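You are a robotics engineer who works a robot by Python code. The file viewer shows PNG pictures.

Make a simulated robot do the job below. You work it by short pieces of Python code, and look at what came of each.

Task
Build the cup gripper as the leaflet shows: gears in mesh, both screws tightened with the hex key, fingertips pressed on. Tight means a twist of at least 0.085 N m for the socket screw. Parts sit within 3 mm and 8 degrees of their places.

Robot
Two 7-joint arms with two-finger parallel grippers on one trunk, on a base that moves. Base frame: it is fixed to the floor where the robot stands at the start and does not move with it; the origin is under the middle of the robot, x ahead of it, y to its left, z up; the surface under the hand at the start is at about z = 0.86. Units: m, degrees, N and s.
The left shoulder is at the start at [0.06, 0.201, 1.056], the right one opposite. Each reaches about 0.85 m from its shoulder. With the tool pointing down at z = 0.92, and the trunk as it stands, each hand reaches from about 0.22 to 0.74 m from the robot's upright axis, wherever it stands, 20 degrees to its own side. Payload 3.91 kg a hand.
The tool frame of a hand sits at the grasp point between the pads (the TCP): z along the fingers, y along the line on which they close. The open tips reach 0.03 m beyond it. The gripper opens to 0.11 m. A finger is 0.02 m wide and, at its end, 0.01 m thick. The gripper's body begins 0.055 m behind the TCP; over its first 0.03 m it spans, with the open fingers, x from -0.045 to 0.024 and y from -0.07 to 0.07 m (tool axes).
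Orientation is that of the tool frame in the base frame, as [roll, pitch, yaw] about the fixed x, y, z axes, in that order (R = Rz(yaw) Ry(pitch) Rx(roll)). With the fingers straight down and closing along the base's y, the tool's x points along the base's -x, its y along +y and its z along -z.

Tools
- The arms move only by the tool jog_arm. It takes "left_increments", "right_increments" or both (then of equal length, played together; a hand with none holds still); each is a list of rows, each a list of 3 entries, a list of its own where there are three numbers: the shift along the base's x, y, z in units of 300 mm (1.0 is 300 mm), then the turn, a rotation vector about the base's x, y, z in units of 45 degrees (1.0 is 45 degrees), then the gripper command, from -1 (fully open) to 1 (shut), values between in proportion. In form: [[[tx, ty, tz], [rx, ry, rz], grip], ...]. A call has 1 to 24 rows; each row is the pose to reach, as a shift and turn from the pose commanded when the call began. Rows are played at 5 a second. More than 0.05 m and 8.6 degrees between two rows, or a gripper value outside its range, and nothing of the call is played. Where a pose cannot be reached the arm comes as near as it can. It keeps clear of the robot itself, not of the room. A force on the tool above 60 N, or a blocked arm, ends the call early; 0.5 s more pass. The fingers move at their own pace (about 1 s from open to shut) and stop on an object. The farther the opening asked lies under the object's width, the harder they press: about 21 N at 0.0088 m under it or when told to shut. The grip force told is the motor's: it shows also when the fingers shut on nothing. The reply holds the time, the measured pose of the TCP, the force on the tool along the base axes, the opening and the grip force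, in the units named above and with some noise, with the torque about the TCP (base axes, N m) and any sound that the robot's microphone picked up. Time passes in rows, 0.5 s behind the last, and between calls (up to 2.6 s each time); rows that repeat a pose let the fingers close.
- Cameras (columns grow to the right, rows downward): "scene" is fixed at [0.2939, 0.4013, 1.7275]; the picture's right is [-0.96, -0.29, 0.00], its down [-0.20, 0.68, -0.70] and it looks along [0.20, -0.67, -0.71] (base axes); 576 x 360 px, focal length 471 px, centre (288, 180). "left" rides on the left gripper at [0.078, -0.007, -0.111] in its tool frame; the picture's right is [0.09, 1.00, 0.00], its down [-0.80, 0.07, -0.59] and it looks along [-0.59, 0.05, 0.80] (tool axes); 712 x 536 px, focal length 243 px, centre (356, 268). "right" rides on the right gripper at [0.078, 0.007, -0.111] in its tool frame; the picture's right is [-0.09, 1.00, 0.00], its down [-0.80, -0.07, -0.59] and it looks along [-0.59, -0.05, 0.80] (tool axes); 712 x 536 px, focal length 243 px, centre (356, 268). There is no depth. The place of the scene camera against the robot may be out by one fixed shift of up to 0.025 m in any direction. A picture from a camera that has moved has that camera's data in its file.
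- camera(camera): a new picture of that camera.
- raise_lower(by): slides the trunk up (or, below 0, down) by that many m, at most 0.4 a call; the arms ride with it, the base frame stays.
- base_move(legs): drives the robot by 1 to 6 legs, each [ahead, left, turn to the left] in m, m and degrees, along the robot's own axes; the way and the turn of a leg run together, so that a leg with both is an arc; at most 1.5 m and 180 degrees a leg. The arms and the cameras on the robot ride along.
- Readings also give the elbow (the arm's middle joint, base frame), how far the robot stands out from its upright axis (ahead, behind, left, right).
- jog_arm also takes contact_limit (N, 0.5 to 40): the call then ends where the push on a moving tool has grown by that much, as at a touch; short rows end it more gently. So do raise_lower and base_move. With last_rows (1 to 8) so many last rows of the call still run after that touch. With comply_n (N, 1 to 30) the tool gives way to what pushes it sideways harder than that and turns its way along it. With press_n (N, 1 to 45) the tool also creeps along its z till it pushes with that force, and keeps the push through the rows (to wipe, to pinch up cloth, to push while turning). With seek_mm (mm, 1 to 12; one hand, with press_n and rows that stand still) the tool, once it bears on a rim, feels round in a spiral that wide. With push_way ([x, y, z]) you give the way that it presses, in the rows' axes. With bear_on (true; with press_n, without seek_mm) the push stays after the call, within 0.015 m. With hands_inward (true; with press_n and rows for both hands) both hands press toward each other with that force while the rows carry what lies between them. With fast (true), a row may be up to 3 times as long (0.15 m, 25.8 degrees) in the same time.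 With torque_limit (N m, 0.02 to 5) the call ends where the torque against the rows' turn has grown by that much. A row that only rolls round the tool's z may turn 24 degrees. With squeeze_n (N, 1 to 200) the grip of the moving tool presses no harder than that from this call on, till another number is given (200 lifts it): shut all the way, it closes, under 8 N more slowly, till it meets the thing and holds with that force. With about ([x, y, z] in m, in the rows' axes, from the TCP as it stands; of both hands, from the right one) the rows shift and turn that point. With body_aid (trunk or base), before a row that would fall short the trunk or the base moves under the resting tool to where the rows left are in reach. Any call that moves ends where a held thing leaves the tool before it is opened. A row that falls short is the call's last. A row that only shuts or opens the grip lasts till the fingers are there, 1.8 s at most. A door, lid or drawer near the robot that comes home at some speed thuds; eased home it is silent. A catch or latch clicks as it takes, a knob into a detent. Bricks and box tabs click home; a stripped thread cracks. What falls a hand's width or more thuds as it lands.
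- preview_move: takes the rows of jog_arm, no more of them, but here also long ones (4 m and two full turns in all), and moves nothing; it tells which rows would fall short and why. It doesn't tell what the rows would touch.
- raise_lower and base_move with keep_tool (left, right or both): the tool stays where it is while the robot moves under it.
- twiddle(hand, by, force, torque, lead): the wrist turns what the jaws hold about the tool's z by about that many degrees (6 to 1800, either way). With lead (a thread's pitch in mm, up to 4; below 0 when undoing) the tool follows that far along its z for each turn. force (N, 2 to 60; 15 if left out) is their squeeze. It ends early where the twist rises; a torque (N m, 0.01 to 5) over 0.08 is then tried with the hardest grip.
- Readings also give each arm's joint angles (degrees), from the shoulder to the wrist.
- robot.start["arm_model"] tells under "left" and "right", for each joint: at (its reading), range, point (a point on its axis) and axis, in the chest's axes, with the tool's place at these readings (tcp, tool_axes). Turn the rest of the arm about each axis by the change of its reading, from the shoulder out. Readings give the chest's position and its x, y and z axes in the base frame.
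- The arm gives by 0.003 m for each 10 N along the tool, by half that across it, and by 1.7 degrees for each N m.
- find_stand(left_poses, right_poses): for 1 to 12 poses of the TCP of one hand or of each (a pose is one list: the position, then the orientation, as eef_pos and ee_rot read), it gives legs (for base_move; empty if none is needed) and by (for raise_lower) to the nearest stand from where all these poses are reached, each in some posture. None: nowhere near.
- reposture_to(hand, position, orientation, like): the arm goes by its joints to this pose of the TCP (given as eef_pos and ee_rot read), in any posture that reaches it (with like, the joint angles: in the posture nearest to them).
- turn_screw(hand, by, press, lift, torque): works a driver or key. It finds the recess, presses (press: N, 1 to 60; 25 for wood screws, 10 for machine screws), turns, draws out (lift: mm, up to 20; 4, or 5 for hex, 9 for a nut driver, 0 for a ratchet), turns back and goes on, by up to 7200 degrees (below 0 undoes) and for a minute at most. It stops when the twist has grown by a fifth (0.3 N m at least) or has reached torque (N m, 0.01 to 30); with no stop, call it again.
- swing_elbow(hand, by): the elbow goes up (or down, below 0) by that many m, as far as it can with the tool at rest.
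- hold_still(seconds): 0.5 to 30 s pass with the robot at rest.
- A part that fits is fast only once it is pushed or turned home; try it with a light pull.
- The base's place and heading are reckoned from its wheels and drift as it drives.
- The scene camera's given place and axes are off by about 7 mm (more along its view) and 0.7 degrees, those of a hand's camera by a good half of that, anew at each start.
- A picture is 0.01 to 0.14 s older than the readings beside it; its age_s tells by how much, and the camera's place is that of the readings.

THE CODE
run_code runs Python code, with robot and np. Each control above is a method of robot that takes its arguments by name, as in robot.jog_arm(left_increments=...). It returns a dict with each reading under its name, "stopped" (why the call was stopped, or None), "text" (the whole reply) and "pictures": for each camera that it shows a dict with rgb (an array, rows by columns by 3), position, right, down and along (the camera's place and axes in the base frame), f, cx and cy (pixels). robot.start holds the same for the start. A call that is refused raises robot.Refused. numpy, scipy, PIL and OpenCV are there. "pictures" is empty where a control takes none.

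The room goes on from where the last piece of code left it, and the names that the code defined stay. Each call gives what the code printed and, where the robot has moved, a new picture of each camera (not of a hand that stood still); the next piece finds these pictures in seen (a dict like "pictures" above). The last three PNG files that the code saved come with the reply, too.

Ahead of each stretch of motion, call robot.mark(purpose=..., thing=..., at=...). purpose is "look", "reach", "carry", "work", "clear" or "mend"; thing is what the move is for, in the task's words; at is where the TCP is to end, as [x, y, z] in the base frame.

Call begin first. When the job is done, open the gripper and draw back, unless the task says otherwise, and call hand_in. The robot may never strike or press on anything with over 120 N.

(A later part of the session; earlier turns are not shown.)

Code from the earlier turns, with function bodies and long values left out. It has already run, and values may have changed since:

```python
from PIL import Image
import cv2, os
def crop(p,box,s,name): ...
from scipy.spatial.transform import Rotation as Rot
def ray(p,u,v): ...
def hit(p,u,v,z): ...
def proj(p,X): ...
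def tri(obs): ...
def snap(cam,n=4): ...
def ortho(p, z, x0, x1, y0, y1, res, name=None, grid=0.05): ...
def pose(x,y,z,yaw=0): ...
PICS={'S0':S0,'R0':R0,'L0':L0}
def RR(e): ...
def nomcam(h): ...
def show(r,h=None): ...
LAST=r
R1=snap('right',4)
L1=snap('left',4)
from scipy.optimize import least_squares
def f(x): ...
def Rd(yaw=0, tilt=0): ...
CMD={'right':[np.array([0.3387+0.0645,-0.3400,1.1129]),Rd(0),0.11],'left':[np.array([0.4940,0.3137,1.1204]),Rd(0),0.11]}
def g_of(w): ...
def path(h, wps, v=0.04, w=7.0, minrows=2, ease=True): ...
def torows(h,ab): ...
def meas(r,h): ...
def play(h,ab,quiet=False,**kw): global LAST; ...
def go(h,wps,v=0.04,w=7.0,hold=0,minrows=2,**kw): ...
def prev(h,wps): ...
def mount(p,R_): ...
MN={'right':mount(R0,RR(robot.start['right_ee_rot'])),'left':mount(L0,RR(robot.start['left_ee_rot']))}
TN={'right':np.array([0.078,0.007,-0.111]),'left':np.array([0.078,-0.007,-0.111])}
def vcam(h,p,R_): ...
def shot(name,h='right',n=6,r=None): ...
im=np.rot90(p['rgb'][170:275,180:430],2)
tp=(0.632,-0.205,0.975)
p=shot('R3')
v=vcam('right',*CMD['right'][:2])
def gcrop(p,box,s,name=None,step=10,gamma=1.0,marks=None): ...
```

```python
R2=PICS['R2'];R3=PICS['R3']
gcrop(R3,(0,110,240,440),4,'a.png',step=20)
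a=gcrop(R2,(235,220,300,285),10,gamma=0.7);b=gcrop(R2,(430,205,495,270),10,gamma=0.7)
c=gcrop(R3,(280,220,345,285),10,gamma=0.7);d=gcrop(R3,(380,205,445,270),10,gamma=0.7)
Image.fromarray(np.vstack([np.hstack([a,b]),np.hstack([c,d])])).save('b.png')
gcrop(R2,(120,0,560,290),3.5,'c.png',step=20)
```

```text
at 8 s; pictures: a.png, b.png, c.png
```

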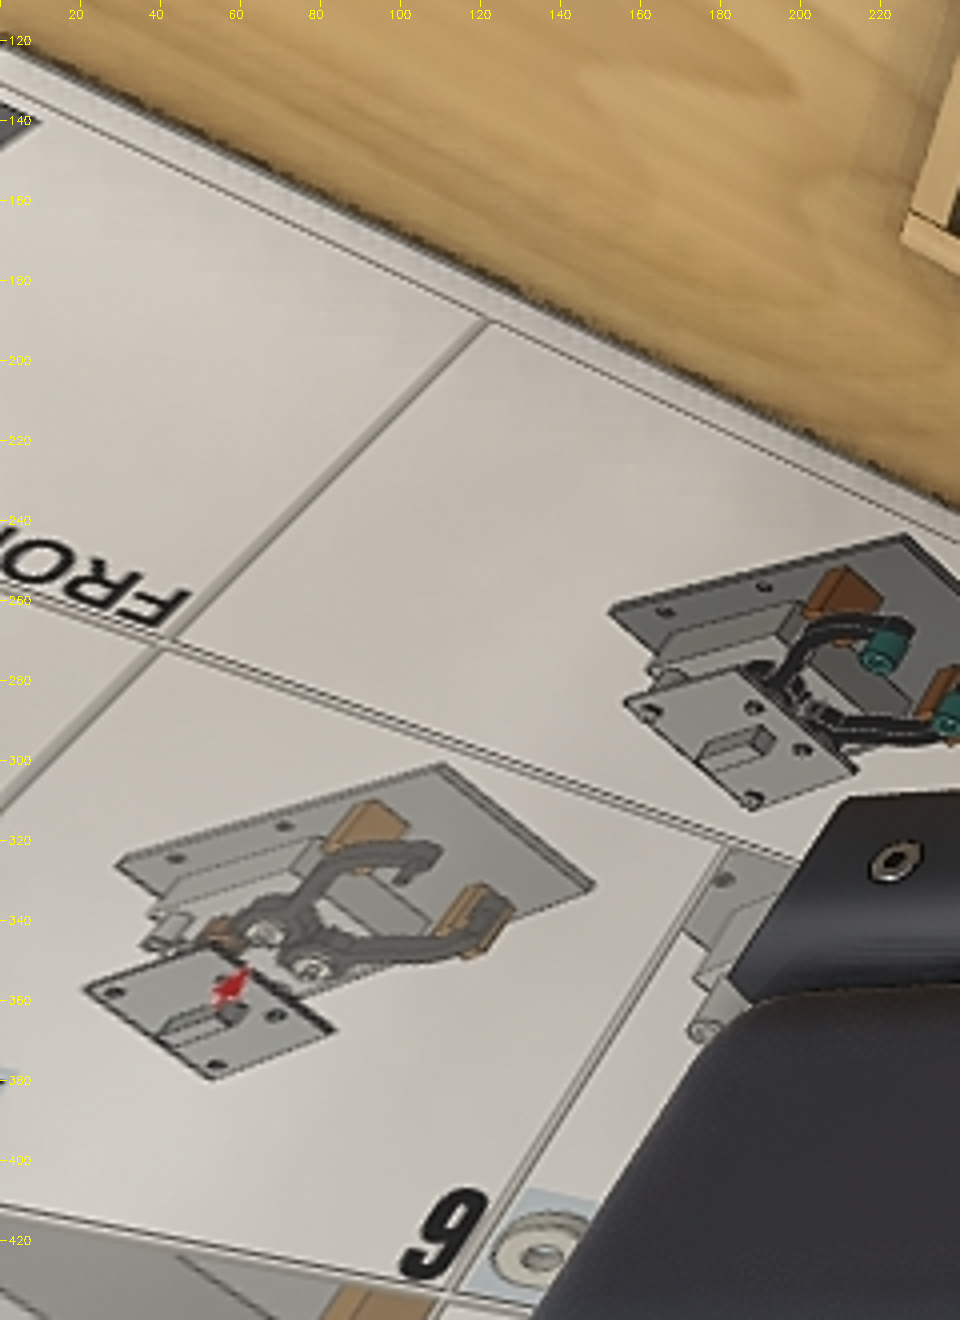

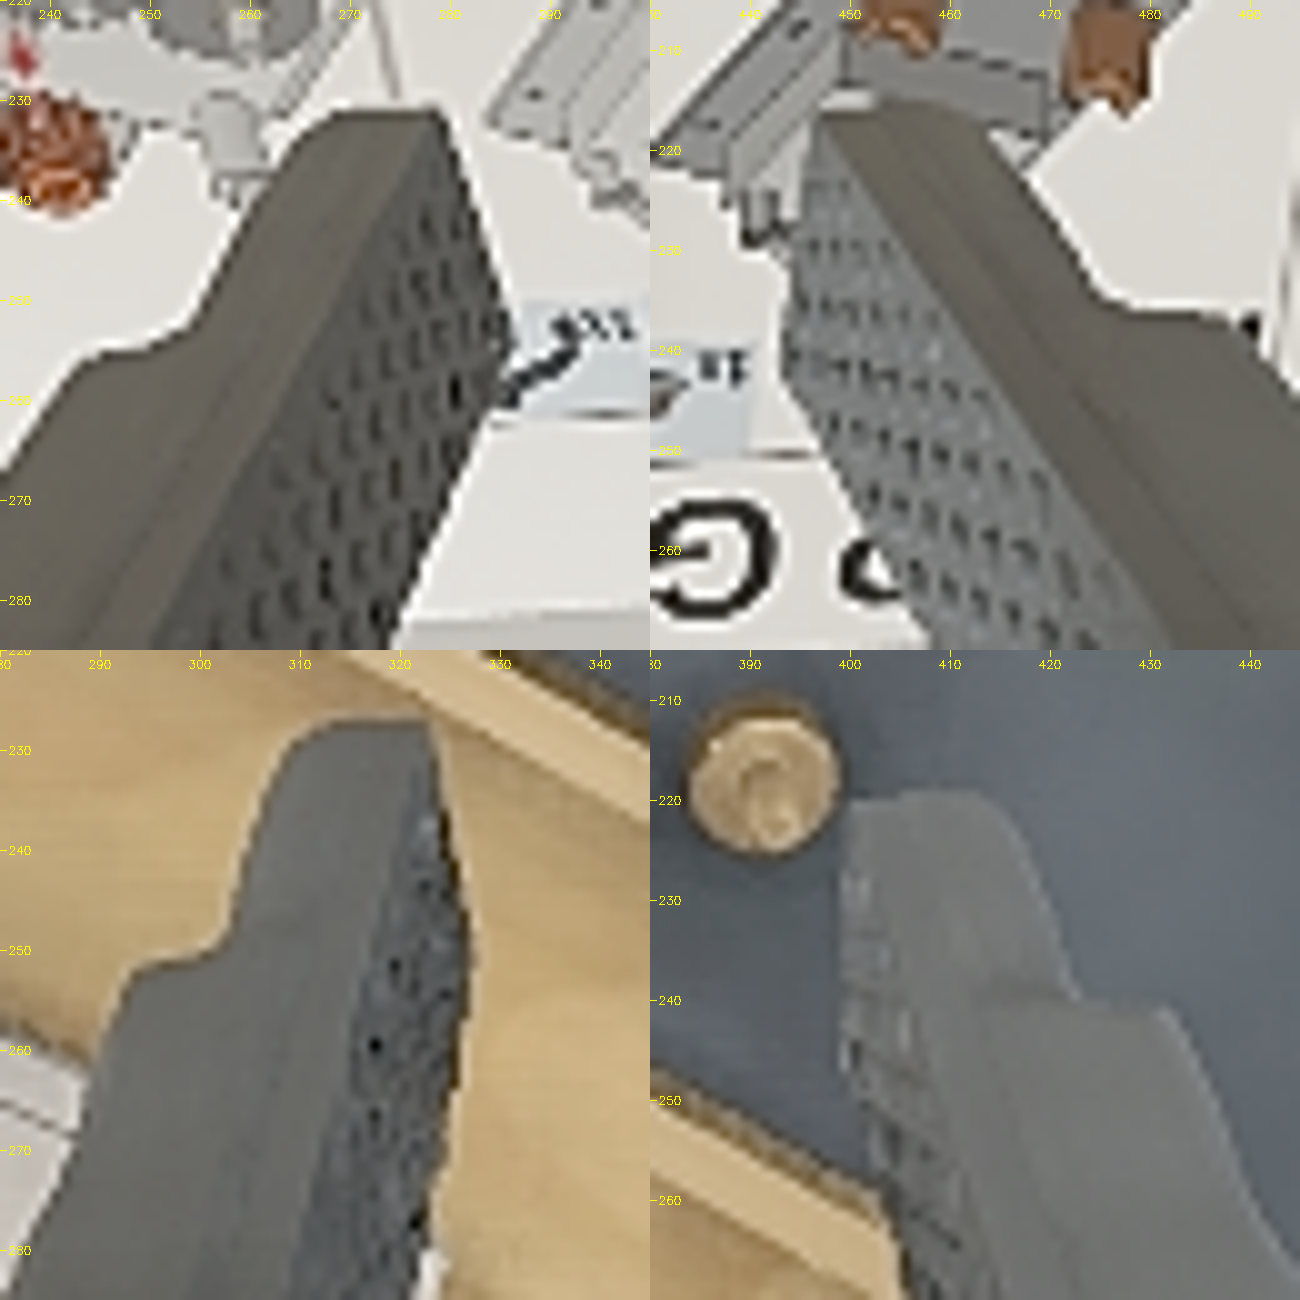

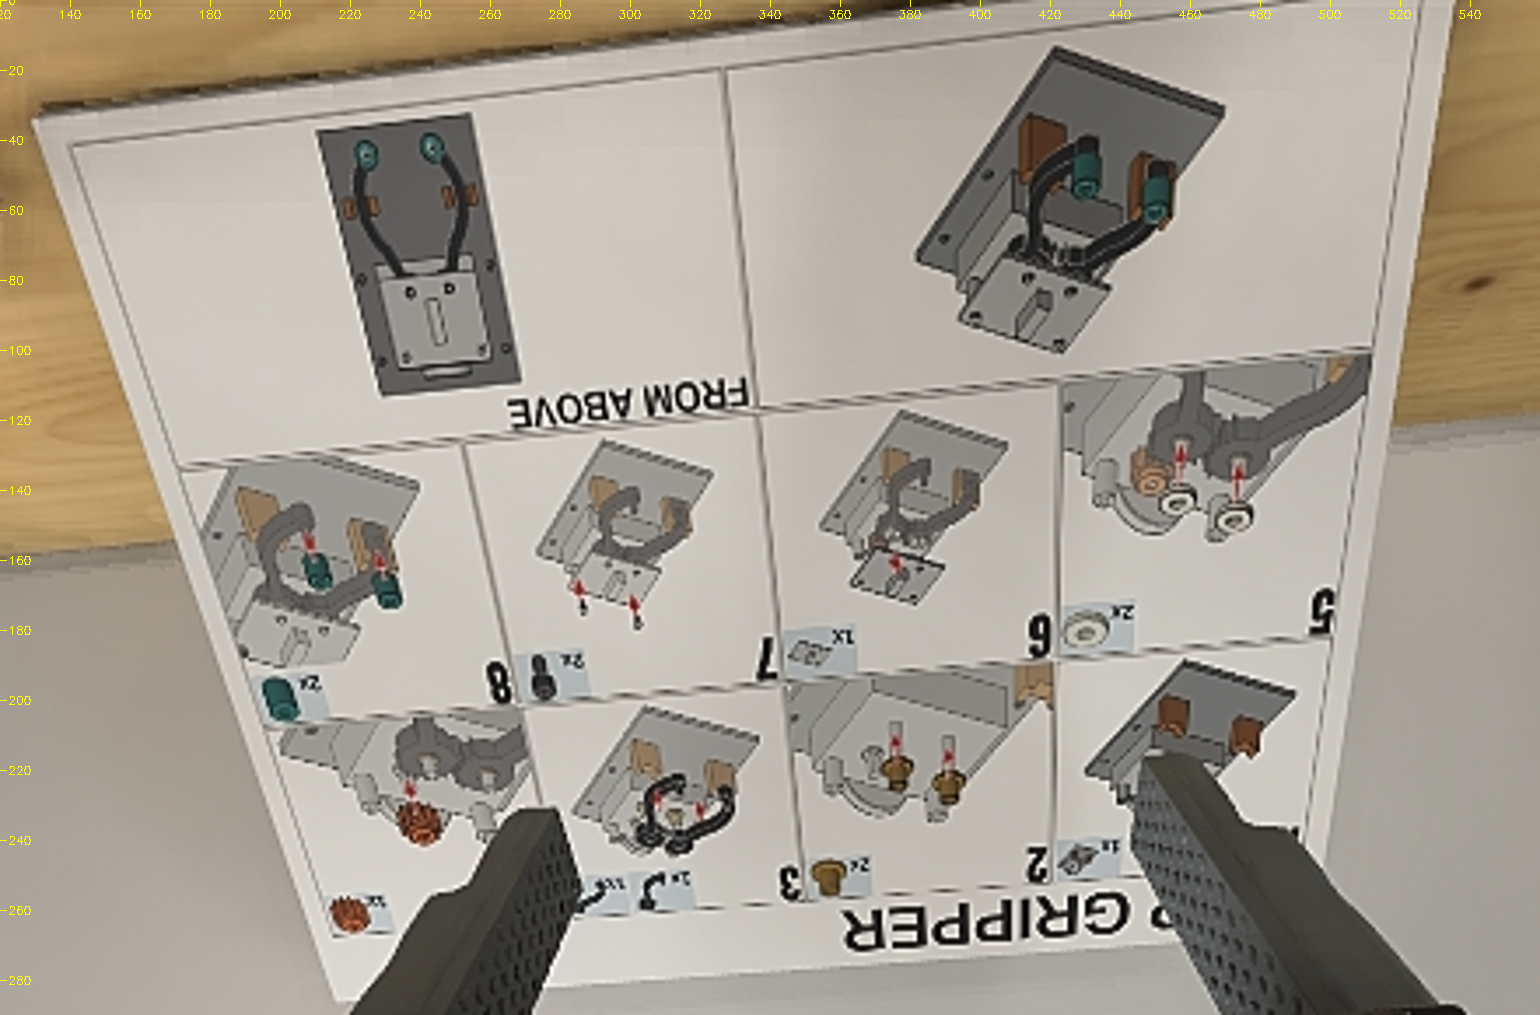

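```python
OBS={}
def add(pic,**kw):
    for k,v in kw.items(): OBS[(pic,k)]=np.array(v,float)
add('R3',h1=(476.0,187.7),h2=(476.0,226.0),h3=(543.4,146.3),h4=(530.9,230.0),c1=(460.6,158.9),c2=(464,252.9),c3=(559.1,129.7),c4=(540.3,236.3),w1=(265.7,154),w2=(466,282),s2=(374.3,52.6),bk1=(380.9,87.1),bk3=(402.6,48.9),fA=(299.4,106.3),b1=(356.3,217.4),t1=(544.3,281.7),kb1=(480.8,33.4),kb2=(508.6,62.3),
  la=(122.25,190),lb=(42,270.75),lc=(182.25,320.25),ld=(111.5,434.25),le=(10.75,140.5),lf=(226.5,243.5),lg=(148.75,331),lh=(20.5,357.25))
add('R2',la=(326.3,19.4),lb=(336,117.4),lc=(422.6,109.1),ld=(421.4,188.6),le=(254.3,32.3),lf=(421.4,13.1),lg=(408.3,126.6),lh=(362.6,166.9),lBR=(129.4,34.3),lTR=(216,286))
add('R1',trNR=(415,152.8),trNL=(651.4,188.6),h3=(525.2,233.2),h4=(540.8,263),c3=(529,225.2),c4=(548.4,263),w1=(394.8,281),fA=(407.4,264.8),fB=(601,211.4),pi=(577.4,260.8),t1=(563.4,285.2),s1=(414.2,240.2),s2=(433.4,242.4),bk1=(439.2,249.2),bk2=(403.4,244.8),bk3=(443.6,235.6),b1=(442.6,291.2),kb1=(473.4,217),kb2=(490.6,219.2),
  jNR=(163.2,117.5),jNL=(281.5,127.2),jFL=(294,261.7),js1=(283.7,211.3),js2=(287.7,248.8),pR=(212,234.2),pL=(241,236.2),oR=(210.5,261.8),k1=(332.3,177),k2=(327,258))
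add('L1',c3=(65.4,153.7),c1=(39.3,183.4),c2=(110.4,235.6),c4=(137.6,213.1),h3=(69.7,164.6),h4=(127.4,211.1),h1=(66.9,196),h2=(95.4,217.4),fB=(124.4,145.4),pi=(149.9,211.4),t1=(160,242.6),t2=(152.3,259),w2=(136.4,254.3),b1=(17.4,230.6))
add('L0',c3=(91.6,199.8),c1=(66.2,223.6),c2=(128.6,267.2),c4=(154.2,248.2),h3=(94.8,208.4),h4=(144.8,246.4),h1=(90.8,234.2),h2=(115.4,251.6),fB=(145.2,194.2),pi=(165.6,248),t1=(173.6,274),w2=(151.2,282.2),b1=(45,263.8),trNL=(189,178.4))
add('R0',trNR=(413.2,199),trNL=(627.2,228.2),s1=(412.4,271.4),s2=(430,273.2),fA=(406.4,291.2),fB=(582.2,247),pi=(561.8,289),h3=(514.2,264.4),c3=(517.2,257.6),bk1=(435.2,278.4),bk2=(402.6,274.8),
  jNR=(188.6,169.4),jNL=(294.2,177),jFL=(302,288.4),js1=(293.6,245.8),js2=(296.2,276.8),oL=(274.8,295.4),k1=(338.2,216.6),k2=(332.2,284.4))
add('S0',h1=(225.6,271.4),h2=(207.4,276.8),h3=(241.4,289),h4=(203.6,300.6),c1=(237.6,263),c2=(192.2,276.4),c3=(247.6,291.2),c4=(200.2,306.2),w1=(240,205.8),w2=(171.8,282.4),fA=(253.8,213.8),fB=(240.2,332),pi=(198,318.6),t1=(174,309.6),t2=(164.2,294.4),s1=(273.8,219.8),s2=(266.6,229),b1=(216.4,227.8),lBR=(272.4,125),lTR=(221,29.6),kb1=(272.8,257),kb2=(265.9,266.4),
  js1=(320,170.8),js2=(295.9,162.7),pR=(328.5,132.5),pL=(322.6,141.5),oR=(313.5,124.5),oL=(301.3,141.5),jNL=(360.5,187.3),jFL=(284.8,162))
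# pad corners in the tool frame: (hand,width,sx,sy,uv)
GOBS=[('right',0.1098,1,-1,(278.5,231)),('right',0.1098,-1,-1,(286.3,255.5)),('right',0.1098,1,1,(446.7,216.5)),('right',0.1098,-1,1,(443.2,242.5)),
      ('right',0.05,1,-1,(322.8,226.8)),('right',0.05,-1,-1,(327.4,250.5)),('right',0.05,1,1,(399.6,219.9)),('right',0.05,-1,1,(399,246))]
def orth(M):
    U,_,Vt=np.linalg.svd(M); return U@Vt
MN={h:orth(MN[h]) for h in MN}
def tcp_from_cam(p,h):
    ax=orth(np.array([p['right'],p['down'],p['along']])); R_=Rot.from_matrix(ax.T@MN[h]); return np.array(p['position'])-R_.apply(TN[h]),R_
for k,h,rr in [('R0','right',robot.start),('L0','left',robot.start)]:
    PICS[k]['hand']=h; PICS[k]['meas']=meas(rr,h)
PICS['R1'].update(hand='right',meas=(np.array([0.4028,-0.3406,1.1124]),RR([-180,-0.1,180])))
PICS['L1'].update(hand='left',meas=(np.array([0.4948,0.3137,1.1204]),RR([179.9,-0.1,180])))
def tcp0(p):
    a,Ra=tcp_from_cam(p,p['hand']); b,Rb=p['meas']
    return (a+b)/2, Rot.concatenate([Ra,Rb]).mean()
MOUNT={'right':np.zeros(6),'left':np.zeros(6)}; DP={}; PT={}; GP=np.array([0.01,0.0,0.03,0.0])
def camat(h,pos,R_,m=None):
    m=MOUNT[h] if m is None else m
    ax=R_.apply(Rot.from_rotvec(m[3:]).apply(MN[h]))
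    return dict(position=pos+R_.apply(TN[h]+m[:3]),right=ax[0],down=ax[1],along=ax[2],f=243.3,cx=356,cy=268)
def tcp(name,d=None):
    p=PICS[name]; d=DP.get(name,np.zeros(6)) if d is None else d
    if 'tcp0' not in p: p['tcp0']=tcp0(p)
    a,Ra=p['tcp0']; return a+d[:3],Rot.from_rotvec(d[3:])*Ra
def cam(name,d=None,m=None):
    p=PICS[name]; d=DP.get(name,np.zeros(6)) if d is None else d
    if 'hand' in p: c=camat(p['hand'],*tcp(name,d),m)
    else:
        ax=Rot.from_rotvec(d[3:]).apply(orth(np.array([p['right'],p['down'],p['along']])))
        c=dict(position=np.array(p['position'])+d[:3],right=ax[0],down=ax[1],along=ax[2],f=p['f'],cx=p['cx'],cy=p['cy'])
    c['rgb']=p['rgb']; return c
SAMEZ=[['h1','h2','h3','h4','c1','c2','c3','c4'],['w1','w2'],['s1','s2'],['bk1','bk2','bk3'],['fA','fB'],['t1','t2'],['kb1','kb2'],['trNR','trNL'],['jNR','jNL','jFL'],['pR','pL'],['oR','oL'],['k1','k2'],['js1','js2']]
FIXZ={}
def BA(verbose=True,thr=0.8):
    global GP
    names=sorted({k[1] for k in OBS}); names=[n for n in names if sum(k[1]==n for k in OBS)>=2]
    pics=sorted({k[0] for k in OBS})
    for n in names:
        if n not in PT: PT[n]=tri([(cam(k[0]),*v) for k,v in OBS.items() if k[1]==n])[0]
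    by={pc:[n for n in names if (pc,n) in OBS] for pc in pics}
    idx={pc:np.array([names.index(n) for n in by[pc]],int) for pc in pics}; uv={pc:np.array([OBS[(pc,n)] for n in by[pc]]).reshape(-1,2) for pc in pics}
    x0=np.r_[MOUNT['right'],MOUNT['left'],GP,np.concatenate([DP.get(pc,np.zeros(6)) for pc in pics]),np.concatenate([PT[n] for n in names])]
    I=Rot.identity()
    def un(x): return {'right':x[:6],'left':x[6:12]},x[12:16],x[16:16+6*len(pics)].reshape(-1,6),x[16+6*len(pics):].reshape(-1,3)
    def f(x):
        M,G,D,X=un(x); out=[]
        for i,pc in enumerate(pics):
            h=PICS[pc].get('hand'); c=cam(pc,D[i],M.get(h))
            out.append(((proj(c,X[idx[pc]])-uv[pc])/0.35).ravel())
            if h:
                sp=0.0015 if pc in('R0','L0') else 0.0006
                out.append(D[i]/np.r_[sp,sp,0.0006,[np.radians(0.1)]*3])
            else: out.append(D[i]/np.r_[[0.02]*3,[0.015]*3])
        for h in M: out.append(M[h]/np.r_[[0.004]*3,[np.radians(0.5)]*3])
        cs={h:camat(h,np.zeros(3),I,M[h]) for h in M}
        for h,w,sx,sy,q in GOBS: out.append((proj(cs[h],[sx*G[0]+G[3],sy*(w/2+G[1]),G[2]])-q)/0.5)
        out.append((G-[0.01,0,0.03,0])/[0.001,0.0005,0.001,0.0005])
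        for g in SAMEZ:
            z=np.array([X[names.index(n),2] for n in g if n in names])
            if len(z)>1: out.append((z-z.mean())/0.0002)
        for n,(z,s_) in FIXZ.items():
            if n in names: out.append([(X[names.index(n),2]-z)/s_])
        return np.concatenate(out)
    s=least_squares(f,x0,loss='soft_l1',f_scale=2.0,x_scale=1e-3,max_nfev=40)
    M,GP,D,X=un(s.x); MOUNT.update(M)
    for i,pc in enumerate(pics): DP[pc]=D[i]
    for i,n in enumerate(names): PT[n]=X[i]
    sd=np.sqrt(np.diag(np.linalg.pinv(s.jac.T@s.jac)))
    for j,h in enumerate(M): print(h,'mount mm',np.round(M[h][:3]*1e3,2),'deg',np.round(np.degrees(M[h][3:]),2),'sd',np.round(sd[6*j:6*j+3]*1e3,2),np.round(np.degrees(sd[6*j+3:6*j+6]),2))
    print('GP',np.round(GP*1e3,2),'cost',s.cost)
    if verbose:
        for pc in pics:
            e=proj(cam(pc),X[idx[pc]])-uv[pc]
            print(pc,np.round(DP[pc][:3]*1e3,1),np.round(np.degrees(DP[pc][3:]),2),'rms',np.round(np.sqrt((e**2).mean()),2),{n:np.round(a,1).tolist() for n,a in zip(by[pc],e) if np.abs(a).max()>thr})
        for h,w,sx,sy,q in GOBS: print(np.round(proj(camat(h,np.zeros(3),I),[sx*GP[0]+GP[3],sy*(w/2+GP[1]),GP[2]])-q,1),end=' ')
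        print()
BA()
for n in PT: print(n,np.round(PT[n],4))
```

```text
right mount mm [ 3.37 -2.63 -5.4 ] deg [ 0.38 -0.14  0.33] sd [0.75 0.42 0.98] [0.12 0.14 0.12]
left mount mm [-4.53 -0.24  4.66] deg [-0.27 -0.08 -0.13] sd [2.04 2.23 2.37] [0.21 0.21 0.17]
GP [ 9.71  0.29 28.93 -0.05] cost 37.32339239863167
L0 [0.7 0.1 0.1] [-0.03 -0.02 -0.01] rms 0.15 {}
L1 [-0.  -0.  -0.2] [0.04 0.01 0.02] rms 0.12 {}
R0 [ 0.1 -0.8 -0.1] [-0.03  0.    0.04] rms 0.16 {}
R1 [ 0.1 -0.1  0.2] [0.06 0.01 0.03] rms 0.18 {}
R2 [-0.4 -0.1 -0.3] [-0.03  0.04 -0.02] rms 0.1 {}
R3 [0.2 0.4 0.2] [-0.01 -0.05 -0.03] rms 0.14 {}
S0 [ 4.3 -0.7  0.5] [ 0.16  0.01 -0.23] rms 0.17 {}
[ 0.1 -0.6] [-0.1 -1. ] [-0.1  0. ] [-0.2  0.1] [-0.1 -0. ] [0.1 0.9] [0.1 0.5] [ 0.3 -0.1] 
b1 [ 0.6465 -0.2033  0.8828]
bk1 [ 0.5497 -0.2202  0.8824]
bk2 [ 0.5367 -0.2795  0.8824]
bk3 [ 0.5267 -0.2149  0.8823]
c1 [ 0.5712 -0.1363  0.8697]
c2 [ 0.6516 -0.0775  0.8697]
c3 [ 0.5261 -0.0751  0.8696]
c4 [ 0.6068 -0.016   0.8697]
fA [ 0.5799 -0.2712  0.8801]
fB [0.5058 0.0175 0.8801]
h1 [ 0.5876 -0.1085  0.8696]
h2 [ 0.6199 -0.085   0.8696]
h3 [ 0.54   -0.0773  0.8697]
h4 [ 0.6047 -0.0302  0.8697]
jFL [ 0.5641 -0.474   0.8683]
jNL [ 0.3532 -0.4378  0.8683]
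jNR [ 0.3288 -0.5851  0.8683]
js1 [ 0.4662 -0.4661  0.8696]
js2 [ 0.5345 -0.4779  0.8695]
k1 [ 0.4239 -0.3832  0.8594]
k2 [ 0.5669 -0.4149  0.8594]
kb1 [ 0.5015 -0.1696  0.8734]
kb2 [ 0.5072 -0.1425  0.8734]
lBR [ 0.6436 -0.6139  0.8681]
lTR [ 0.7908 -0.6517  1.124 ]
la [ 0.7016 -0.4155  0.8661]
lb [ 0.7453 -0.4262  0.9419]
lc [ 0.7694 -0.3272  0.9421]
ld [ 0.8129 -0.3371  1.0195]
le [ 0.6848 -0.4916  0.8689]
lf [ 0.7265 -0.3202  0.8697]
lg [ 0.7716 -0.3453  0.9577]
lh [ 0.7783 -0.4057  0.992 ]
oL [ 0.5277 -0.5021  0.9253]
oR [ 0.5141 -0.5799  0.9253]
pL [ 0.4738 -0.5151  0.9278]
pR [ 0.4671 -0.5547  0.9278]
pi [0.594 0.017 0.885]
s1 [ 0.5279 -0.2627  0.8851]
s2 [ 0.5349 -0.2314  0.8851]
t1 [0.6461 0.0135 0.8875]
t2 [ 0.6806 -0.0115  0.8875]
trNL [0.4801 0.0817 0.8716]
trNR [ 0.3996 -0.2651  0.8717]
w1 [ 0.6237 -0.2926  0.8699]
w2 [ 0.6857 -0.0512  0.8699]
at 8 s; pictures: none, as the robot has not moved
```

```python
def circ(c,r,z=None,n=48):
    t=np.linspace(0,2*np.pi,n,endpoint=False); z=c[2] if z is None else z
    return np.stack([c[0]+r*np.cos(t),c[1]+r*np.sin(t),np.full(n,z)],-1)
def oz(c,ctr,z,half=0.03,res=0.0001,gamma=1.0,grid=0.01,marks=None,name=None,yaw=0):
    n=int(2*half/res); a=half-(np.arange(n)+0.5)*res
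    X,Y=np.meshgrid(a,a,indexing='ij'); Rz=Rot.from_euler('z',yaw,degrees=True)
    W=Rz.apply(np.stack([X,Y,0*X],-1).reshape(-1,3)).reshape(n,n,3)+[ctr[0],ctr[1],z]
    uv=proj(c,W).astype(np.float32)
    im=cv2.remap(c['rgb'],uv[...,0]-0.5,uv[...,1]-0.5,cv2.INTER_CUBIC)
    if gamma!=1: im=(255*(im/255.0)**gamma).astype(np.uint8)
    if grid:
        for g in np.arange(-np.floor(half/grid),np.floor(half/grid)+1)*grid:
            k=int(round((half-g)/res)); cv2.putText(im,'%d'%round(g*1000),(2,k+4),0,0.4,(255,255,0),1); cv2.putText(im,'%d'%round(g*1000),(k-8,12),0,0.4,(255,255,0),1)
            for g2 in np.arange(-np.floor(half/grid),np.floor(half/grid)+1)*grid: cv2.drawMarker(im,(int(round((half-g2)/res)),k),(255,0,0),0,5,1)
    for m in marks or []:
        q=Rz.inv().apply(np.atleast_2d(m[0])-[ctr[0],ctr[1],z]); pts=np.stack([(half-q[:,1])/res,(half-q[:,0])/res],-1)-0.5
        cv2.polylines(im,[np.round(pts*16).astype(np.int32)],len(m)<3 or m[2]=='c',m[1],1,cv2.LINE_AA,4)
    if name: Image.fromarray(im).save(name)
    return im
def sheet(ims,name,cols=None):
    cols=cols or len(ims); Hh=max(i.shape[0] for i in ims); Ww=max(i.shape[1] for i in ims)
    rows=-(-len(ims)//cols); out=np.zeros((rows*Hh,cols*Ww,3),np.uint8)
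    for k,i in enumerate(ims): out[(k//cols)*Hh:(k//cols)*Hh+i.shape[0],(k%cols)*Ww:(k%cols)*Ww+i.shape[1]]=i
    Image.fromarray(out).save(name)
c3=cam('R3')
b2=hit(c3,448.5,37,0.8828);print('b2',b2)
sheet([oz(c3,PT['b1'],0.8828,0.035),oz(c3,PT['b1'],0.868,0.035),oz(c3,b2,0.8828,0.035),oz(c3,b2,0.868,0.035)],'a.png',2)
for nm,o in {'peg1 tip':[('R3',352.3,196.3),('L1',2.3,219),('R1',438,285)],'peg2 tip':[('R3',392.3,222.5),('L1',37.3,228),('R1',460.6,286.8)],'peg2 disc':[('R3',391.5,218.3),('L1',43.3,225.5)]}.items():
    print(nm,tri([(cam(a),u,v) for a,u,v in o]))
```

```text
b2 [ 0.51210837 -0.19039934  0.8828    ]
peg1 tip (array([ 0.62888929, -0.21340775,  0.88244864]), [[0.0, -0.0], [-0.2, 0.7], [0.0, -0.6]])
peg2 tip (array([ 0.63942994, -0.17015102,  0.88217131]), [[-0.2, -0.6], [0.2, 0.1], [0.2, 0.2]])
peg2 disc (array([ 0.63938246, -0.16971415,  0.87374734]), [[0.0, -0.2], [0.0, 0.1]])
at 8 s; pictures: a.png
```

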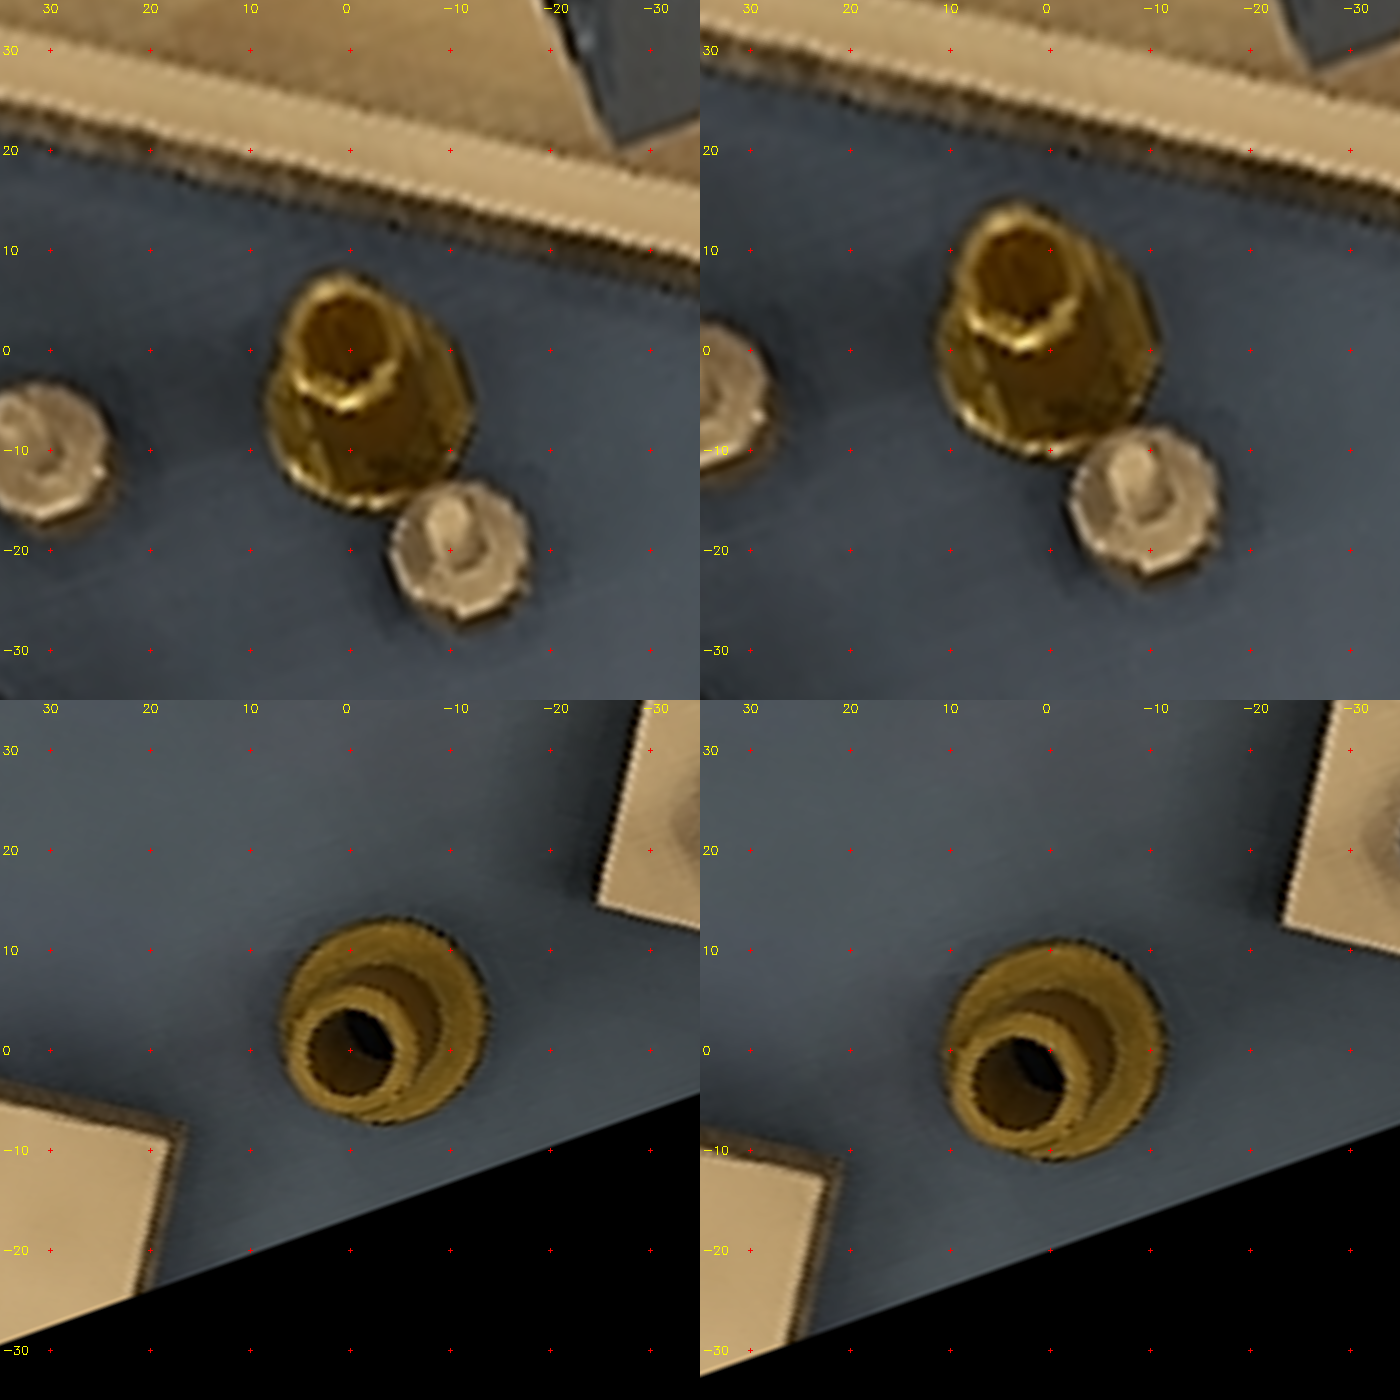

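```python
def off(name):
    a,Ra=tcp(name); c,Rc=PICS[name]['cmd']; return a-c, np.degrees((Ra*Rc.inv()).as_rotvec())
print(off('R3'),off('R2'))
OFF=off('R3')[0]
B1=np.array([0.6470,-0.2030,0.8828]); PT['b2']=b2
r=go('right',[(np.r_[B1[:2],0.93]-OFF,Rd(30),0.028),(np.r_[B1[:2],0.917]-OFF,Rd(30),0.024)],v=0.025)
p=shot('R4')
def check(name,pts=None,half=10,s=6,fn='a.png',cols=8,gamma=0.8):
    c=cam(name); ims=[]
    for n in pts or PT:
        if (PT[n]-c['position'])@c['along']<0.02: continue
        q=proj(c,PT[n])
        if not(3<q[0]<709 and 3<q[1]<533): continue
        if pts is None and q[1]>290 and 130<q[0]<630: continue
        u,v=int(round(q[0])),int(round(q[1]))
        im=gcrop(c,(u-half,v-half,u+half,v+half),s,step=1000,gamma=gamma,marks=[(q,(255,0,0))]); cv2.putText(im,'%s %.1f %.1f'%(n,*q),(2,12),0,0.38,(255,255,0),1); ims.append(im)
    sheet(ims,fn,cols)
check('R4',half=12,s=8,cols=7)
c=cam('R4')
gcrop(c,(310,190,410,280),10,'b.png',marks=[(proj(c,circ(B1,0.0065)),(255,0,0),'c'),(proj(c,circ(B1,0.011,0.868)),(0,255,0),'c')])
```

```text
(array([-9.73409225e-04,  1.31371623e-04, -8.16724018e-05]), array([0.12470991, 0.29272114, 0.15633684])) (array([-0.00338596, -0.00017521,  0.00060927]), array([-0.09139535, -0.13183515,  0.01382432]))
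right t 10.0 pos [ 0.6478 -0.2041  0.917 ] rot [-179.9    0.  -150.2] F [-0.5, -0.3, -0.1] M [0.0, -0.01, 0.0] w 0.0236 gf 0.1 q [-6.9, 48.7, -8.0, 72.4, -16.4, 60.6, -19.9]
  >> ["right joints allow a turn about the tool's z of: [230.0, -170.0]"]
   meas-cmd mm [-0.2 -1.  -0.1] deg [-0.09 -0.05 -0.2 ] rows 5
at 10 s; pictures: scene, right, a.png, b.png
```

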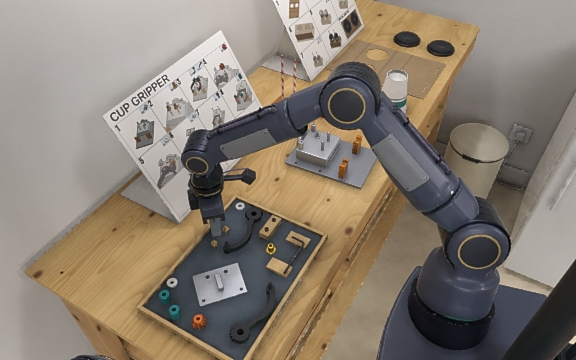

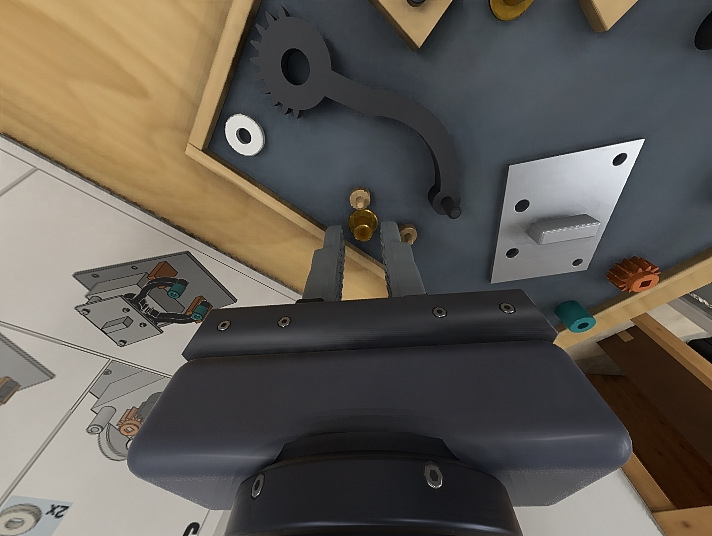

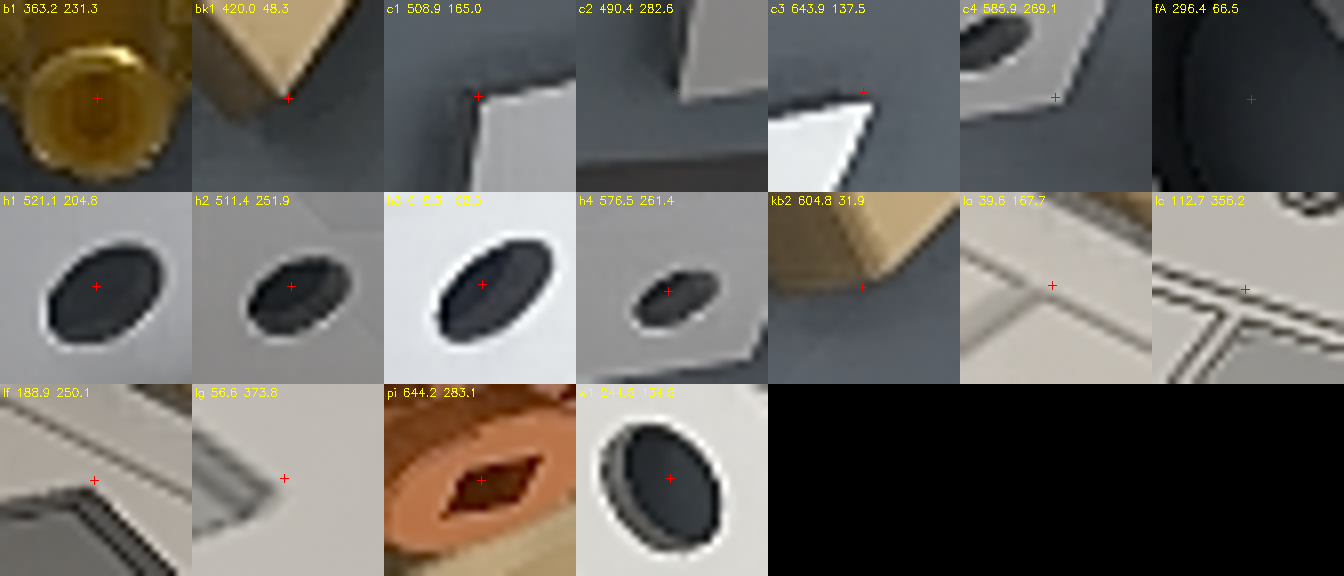

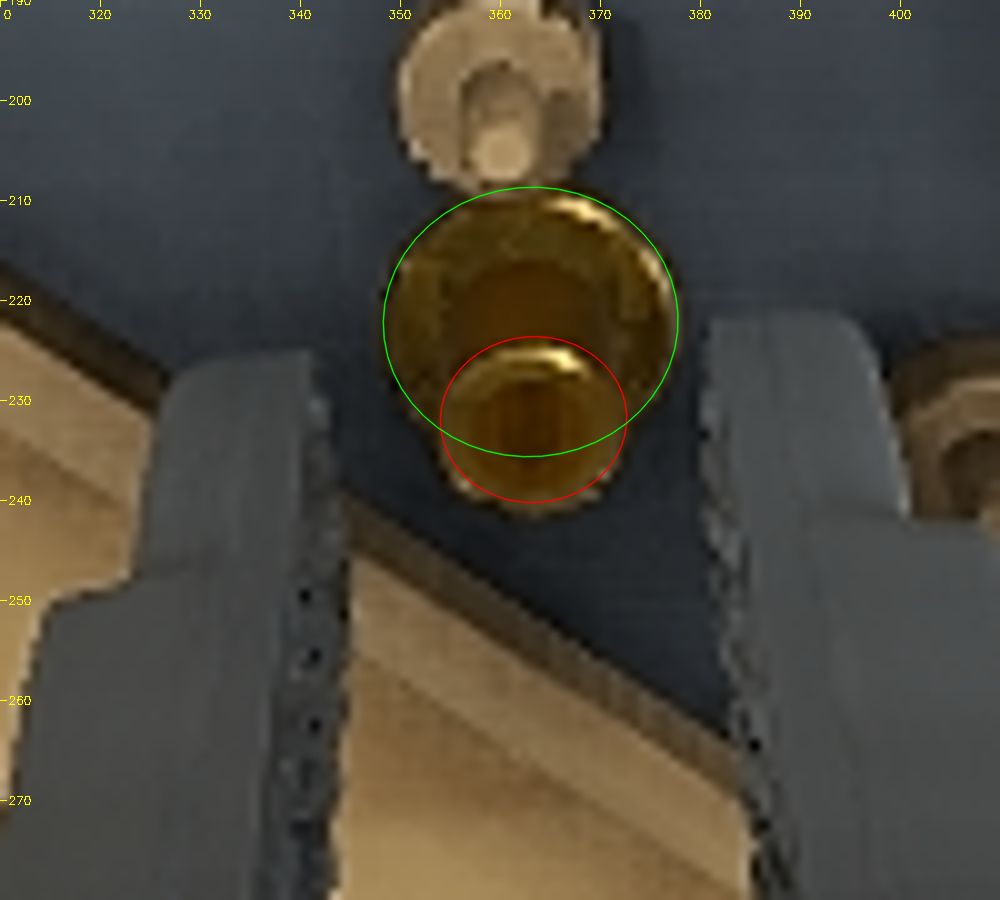

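```python
TILE={}
def check(name,pts=None,half=12,s=8,fn='a.png',cols=7,gamma=0.8):
    c=cam(name); ims=[]; TILE.clear()
    for n in pts or PT:
        if (PT[n]-c['position'])@c['along']<0.02: continue
        q=proj(c,PT[n])
        if not(3<q[0]<709 and 3<q[1]<533): continue
        if pts is None and q[1]>290 and 130<q[0]<630: continue
        u,v=int(round(q[0])),int(round(q[1])); k=len(ims)
        TILE[n]=(name,np.array([u-half,v-half]),np.array([k%cols,k//cols])*2*half*s,s)
        im=gcrop(c,(u-half,v-half,u+half,v+half),s,step=1000,gamma=gamma,marks=[(q,(255,0,0))]); cv2.putText(im,'%s'%n,(2,12),0,0.45,(255,255,0),1); ims.append(im)
    sheet(ims,fn,cols)
def tile(**kw):
    for n,xy in kw.items():
        name,o,t,s=TILE[n]; OBS[(name,n)]=o+(np.array(xy)+0.5-t)/s
check('R4',fn='/tmp/x.png')
tile(b1=(96,108),bk1=(287,96),c1=(481,106),c2=(681,100),c3=(874,101),c4=(1063,103),h1=(105,294),h2=(299,296),h3=(495,290),h4=(676,298),kb2=(880,278),la=(1041,293),lc=(1231,317),lf=(88,487),lg=(275,492),pi=(491,487),w1=(661,487))
OBS[('R3','b1')]=np.array([356.4,217.8])
BA()
print(off('R4'),PT['b1'])
def intool(name,X):
    a,Ra=tcp(name); return Ra.inv().apply(np.array(X)-a)
print(intool('R4',hit(cam('R4'),363,232.6,PT['b1'][2]))*1e3)
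```

```text
right mount mm [ 3.54 -2.68 -5.41] deg [ 0.35 -0.21  0.35] sd [0.71 0.37 0.94] [0.1  0.12 0.11]
left mount mm [-4.81 -0.97  4.58] deg [-0.26 -0.1  -0.14] sd [1.93 2.   2.23] [0.2  0.2  0.16]
GP [ 9.72  0.3  28.83 -0.08] cost 46.084631978617644
L0 [0.7 0.1 0.1] [-0.02 -0.02 -0.01] rms 0.15 {}
L1 [-0.  -0.  -0.2] [0.04 0.01 0.02] rms 0.11 {}
R0 [ 0.3 -0.7 -0.1] [-0.04  0.    0.05] rms 0.17 {}
R1 [ 0.2 -0.1  0.3] [0.05 0.   0.04] rms 0.19 {'bk3': [0.1, 0.8]}
R2 [-0.5 -0.  -0.1] [-0.01  0.04 -0.01] rms 0.14 {}
R3 [0.3 0.3 0.7] [ 0.01 -0.03 -0.01] rms 0.18 {}
R4 [-0.2 -0.  -0.7] [-0.01 -0.03 -0.04] rms 0.15 {}
S0 [ 5.2 -2.   1.3] [ 0.21  0.04 -0.24] rms 0.17 {}
[ 0.1 -0.5] [-0.  -0.9] [-0.1 -0. ] [-0.2  0. ] [-0.1 -0. ] [0.1 0.9] [0.1 0.5] [ 0.3 -0.1] 
(array([-0.00057248, -0.00063985, -0.00014893]), array([-0.21648236, -0.06183676, -0.25601937])) [ 0.64666278 -0.20333335  0.88362413]
[ 0.47689001  0.80587687 33.30624911]
at 10 s; pictures: x.png
```

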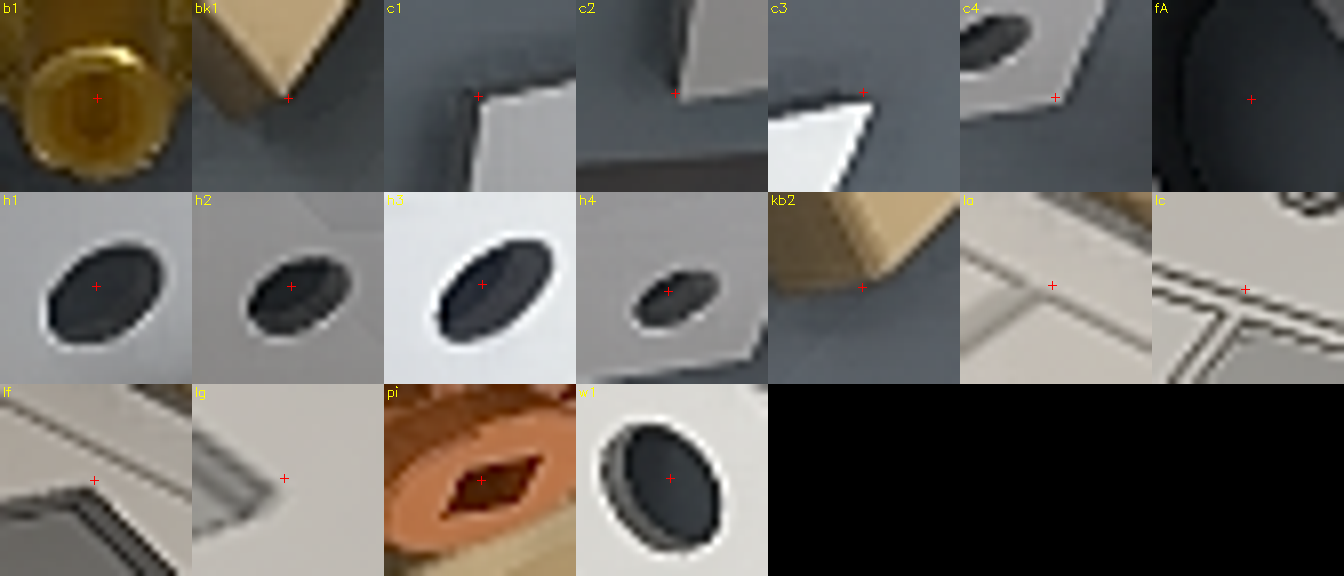

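```python
def cur(h='right'): return CMD[h][0].copy(),CMD[h][1],CMD[h][2]
def rel(h,dt,w=None,R_=None):
    p,Rc,w0=cur(h); return (p+Rc.apply(np.array(dt)/1000),R_ or Rc,w0 if w is None else w)
t=rel('right',(0.5,0.8,13.7))
ab=path('right',[t],v=0.008); ab+=[(t[0],t[1],0.0)]
r=play('right',ab)
p=shot('R5')
c=cam('R5'); gcrop(c,(310,190,410,280),10,'b.png')
```

```text
right t 11.7 pos [ 0.6478 -0.2031  0.9058] rot [-1.795e+02 -1.000e-01 -1.502e+02] F [0.5, -1.7, 3.9] M [0.0, -0.02, -0.02] w 0.0119 gf 21.3 q [-6.6, 49.7, -8.2, 72.8, -16.6, 59.1, -19.7]
  >> ["right joints allow a turn about the tool's z of: [230.0, -170.0]"]
   meas-cmd mm [ 0.7 -0.4  2.4] deg [-0.48 -0.16 -0.2 ] rows 5
at 12 s; pictures: scene, right, b.png
```

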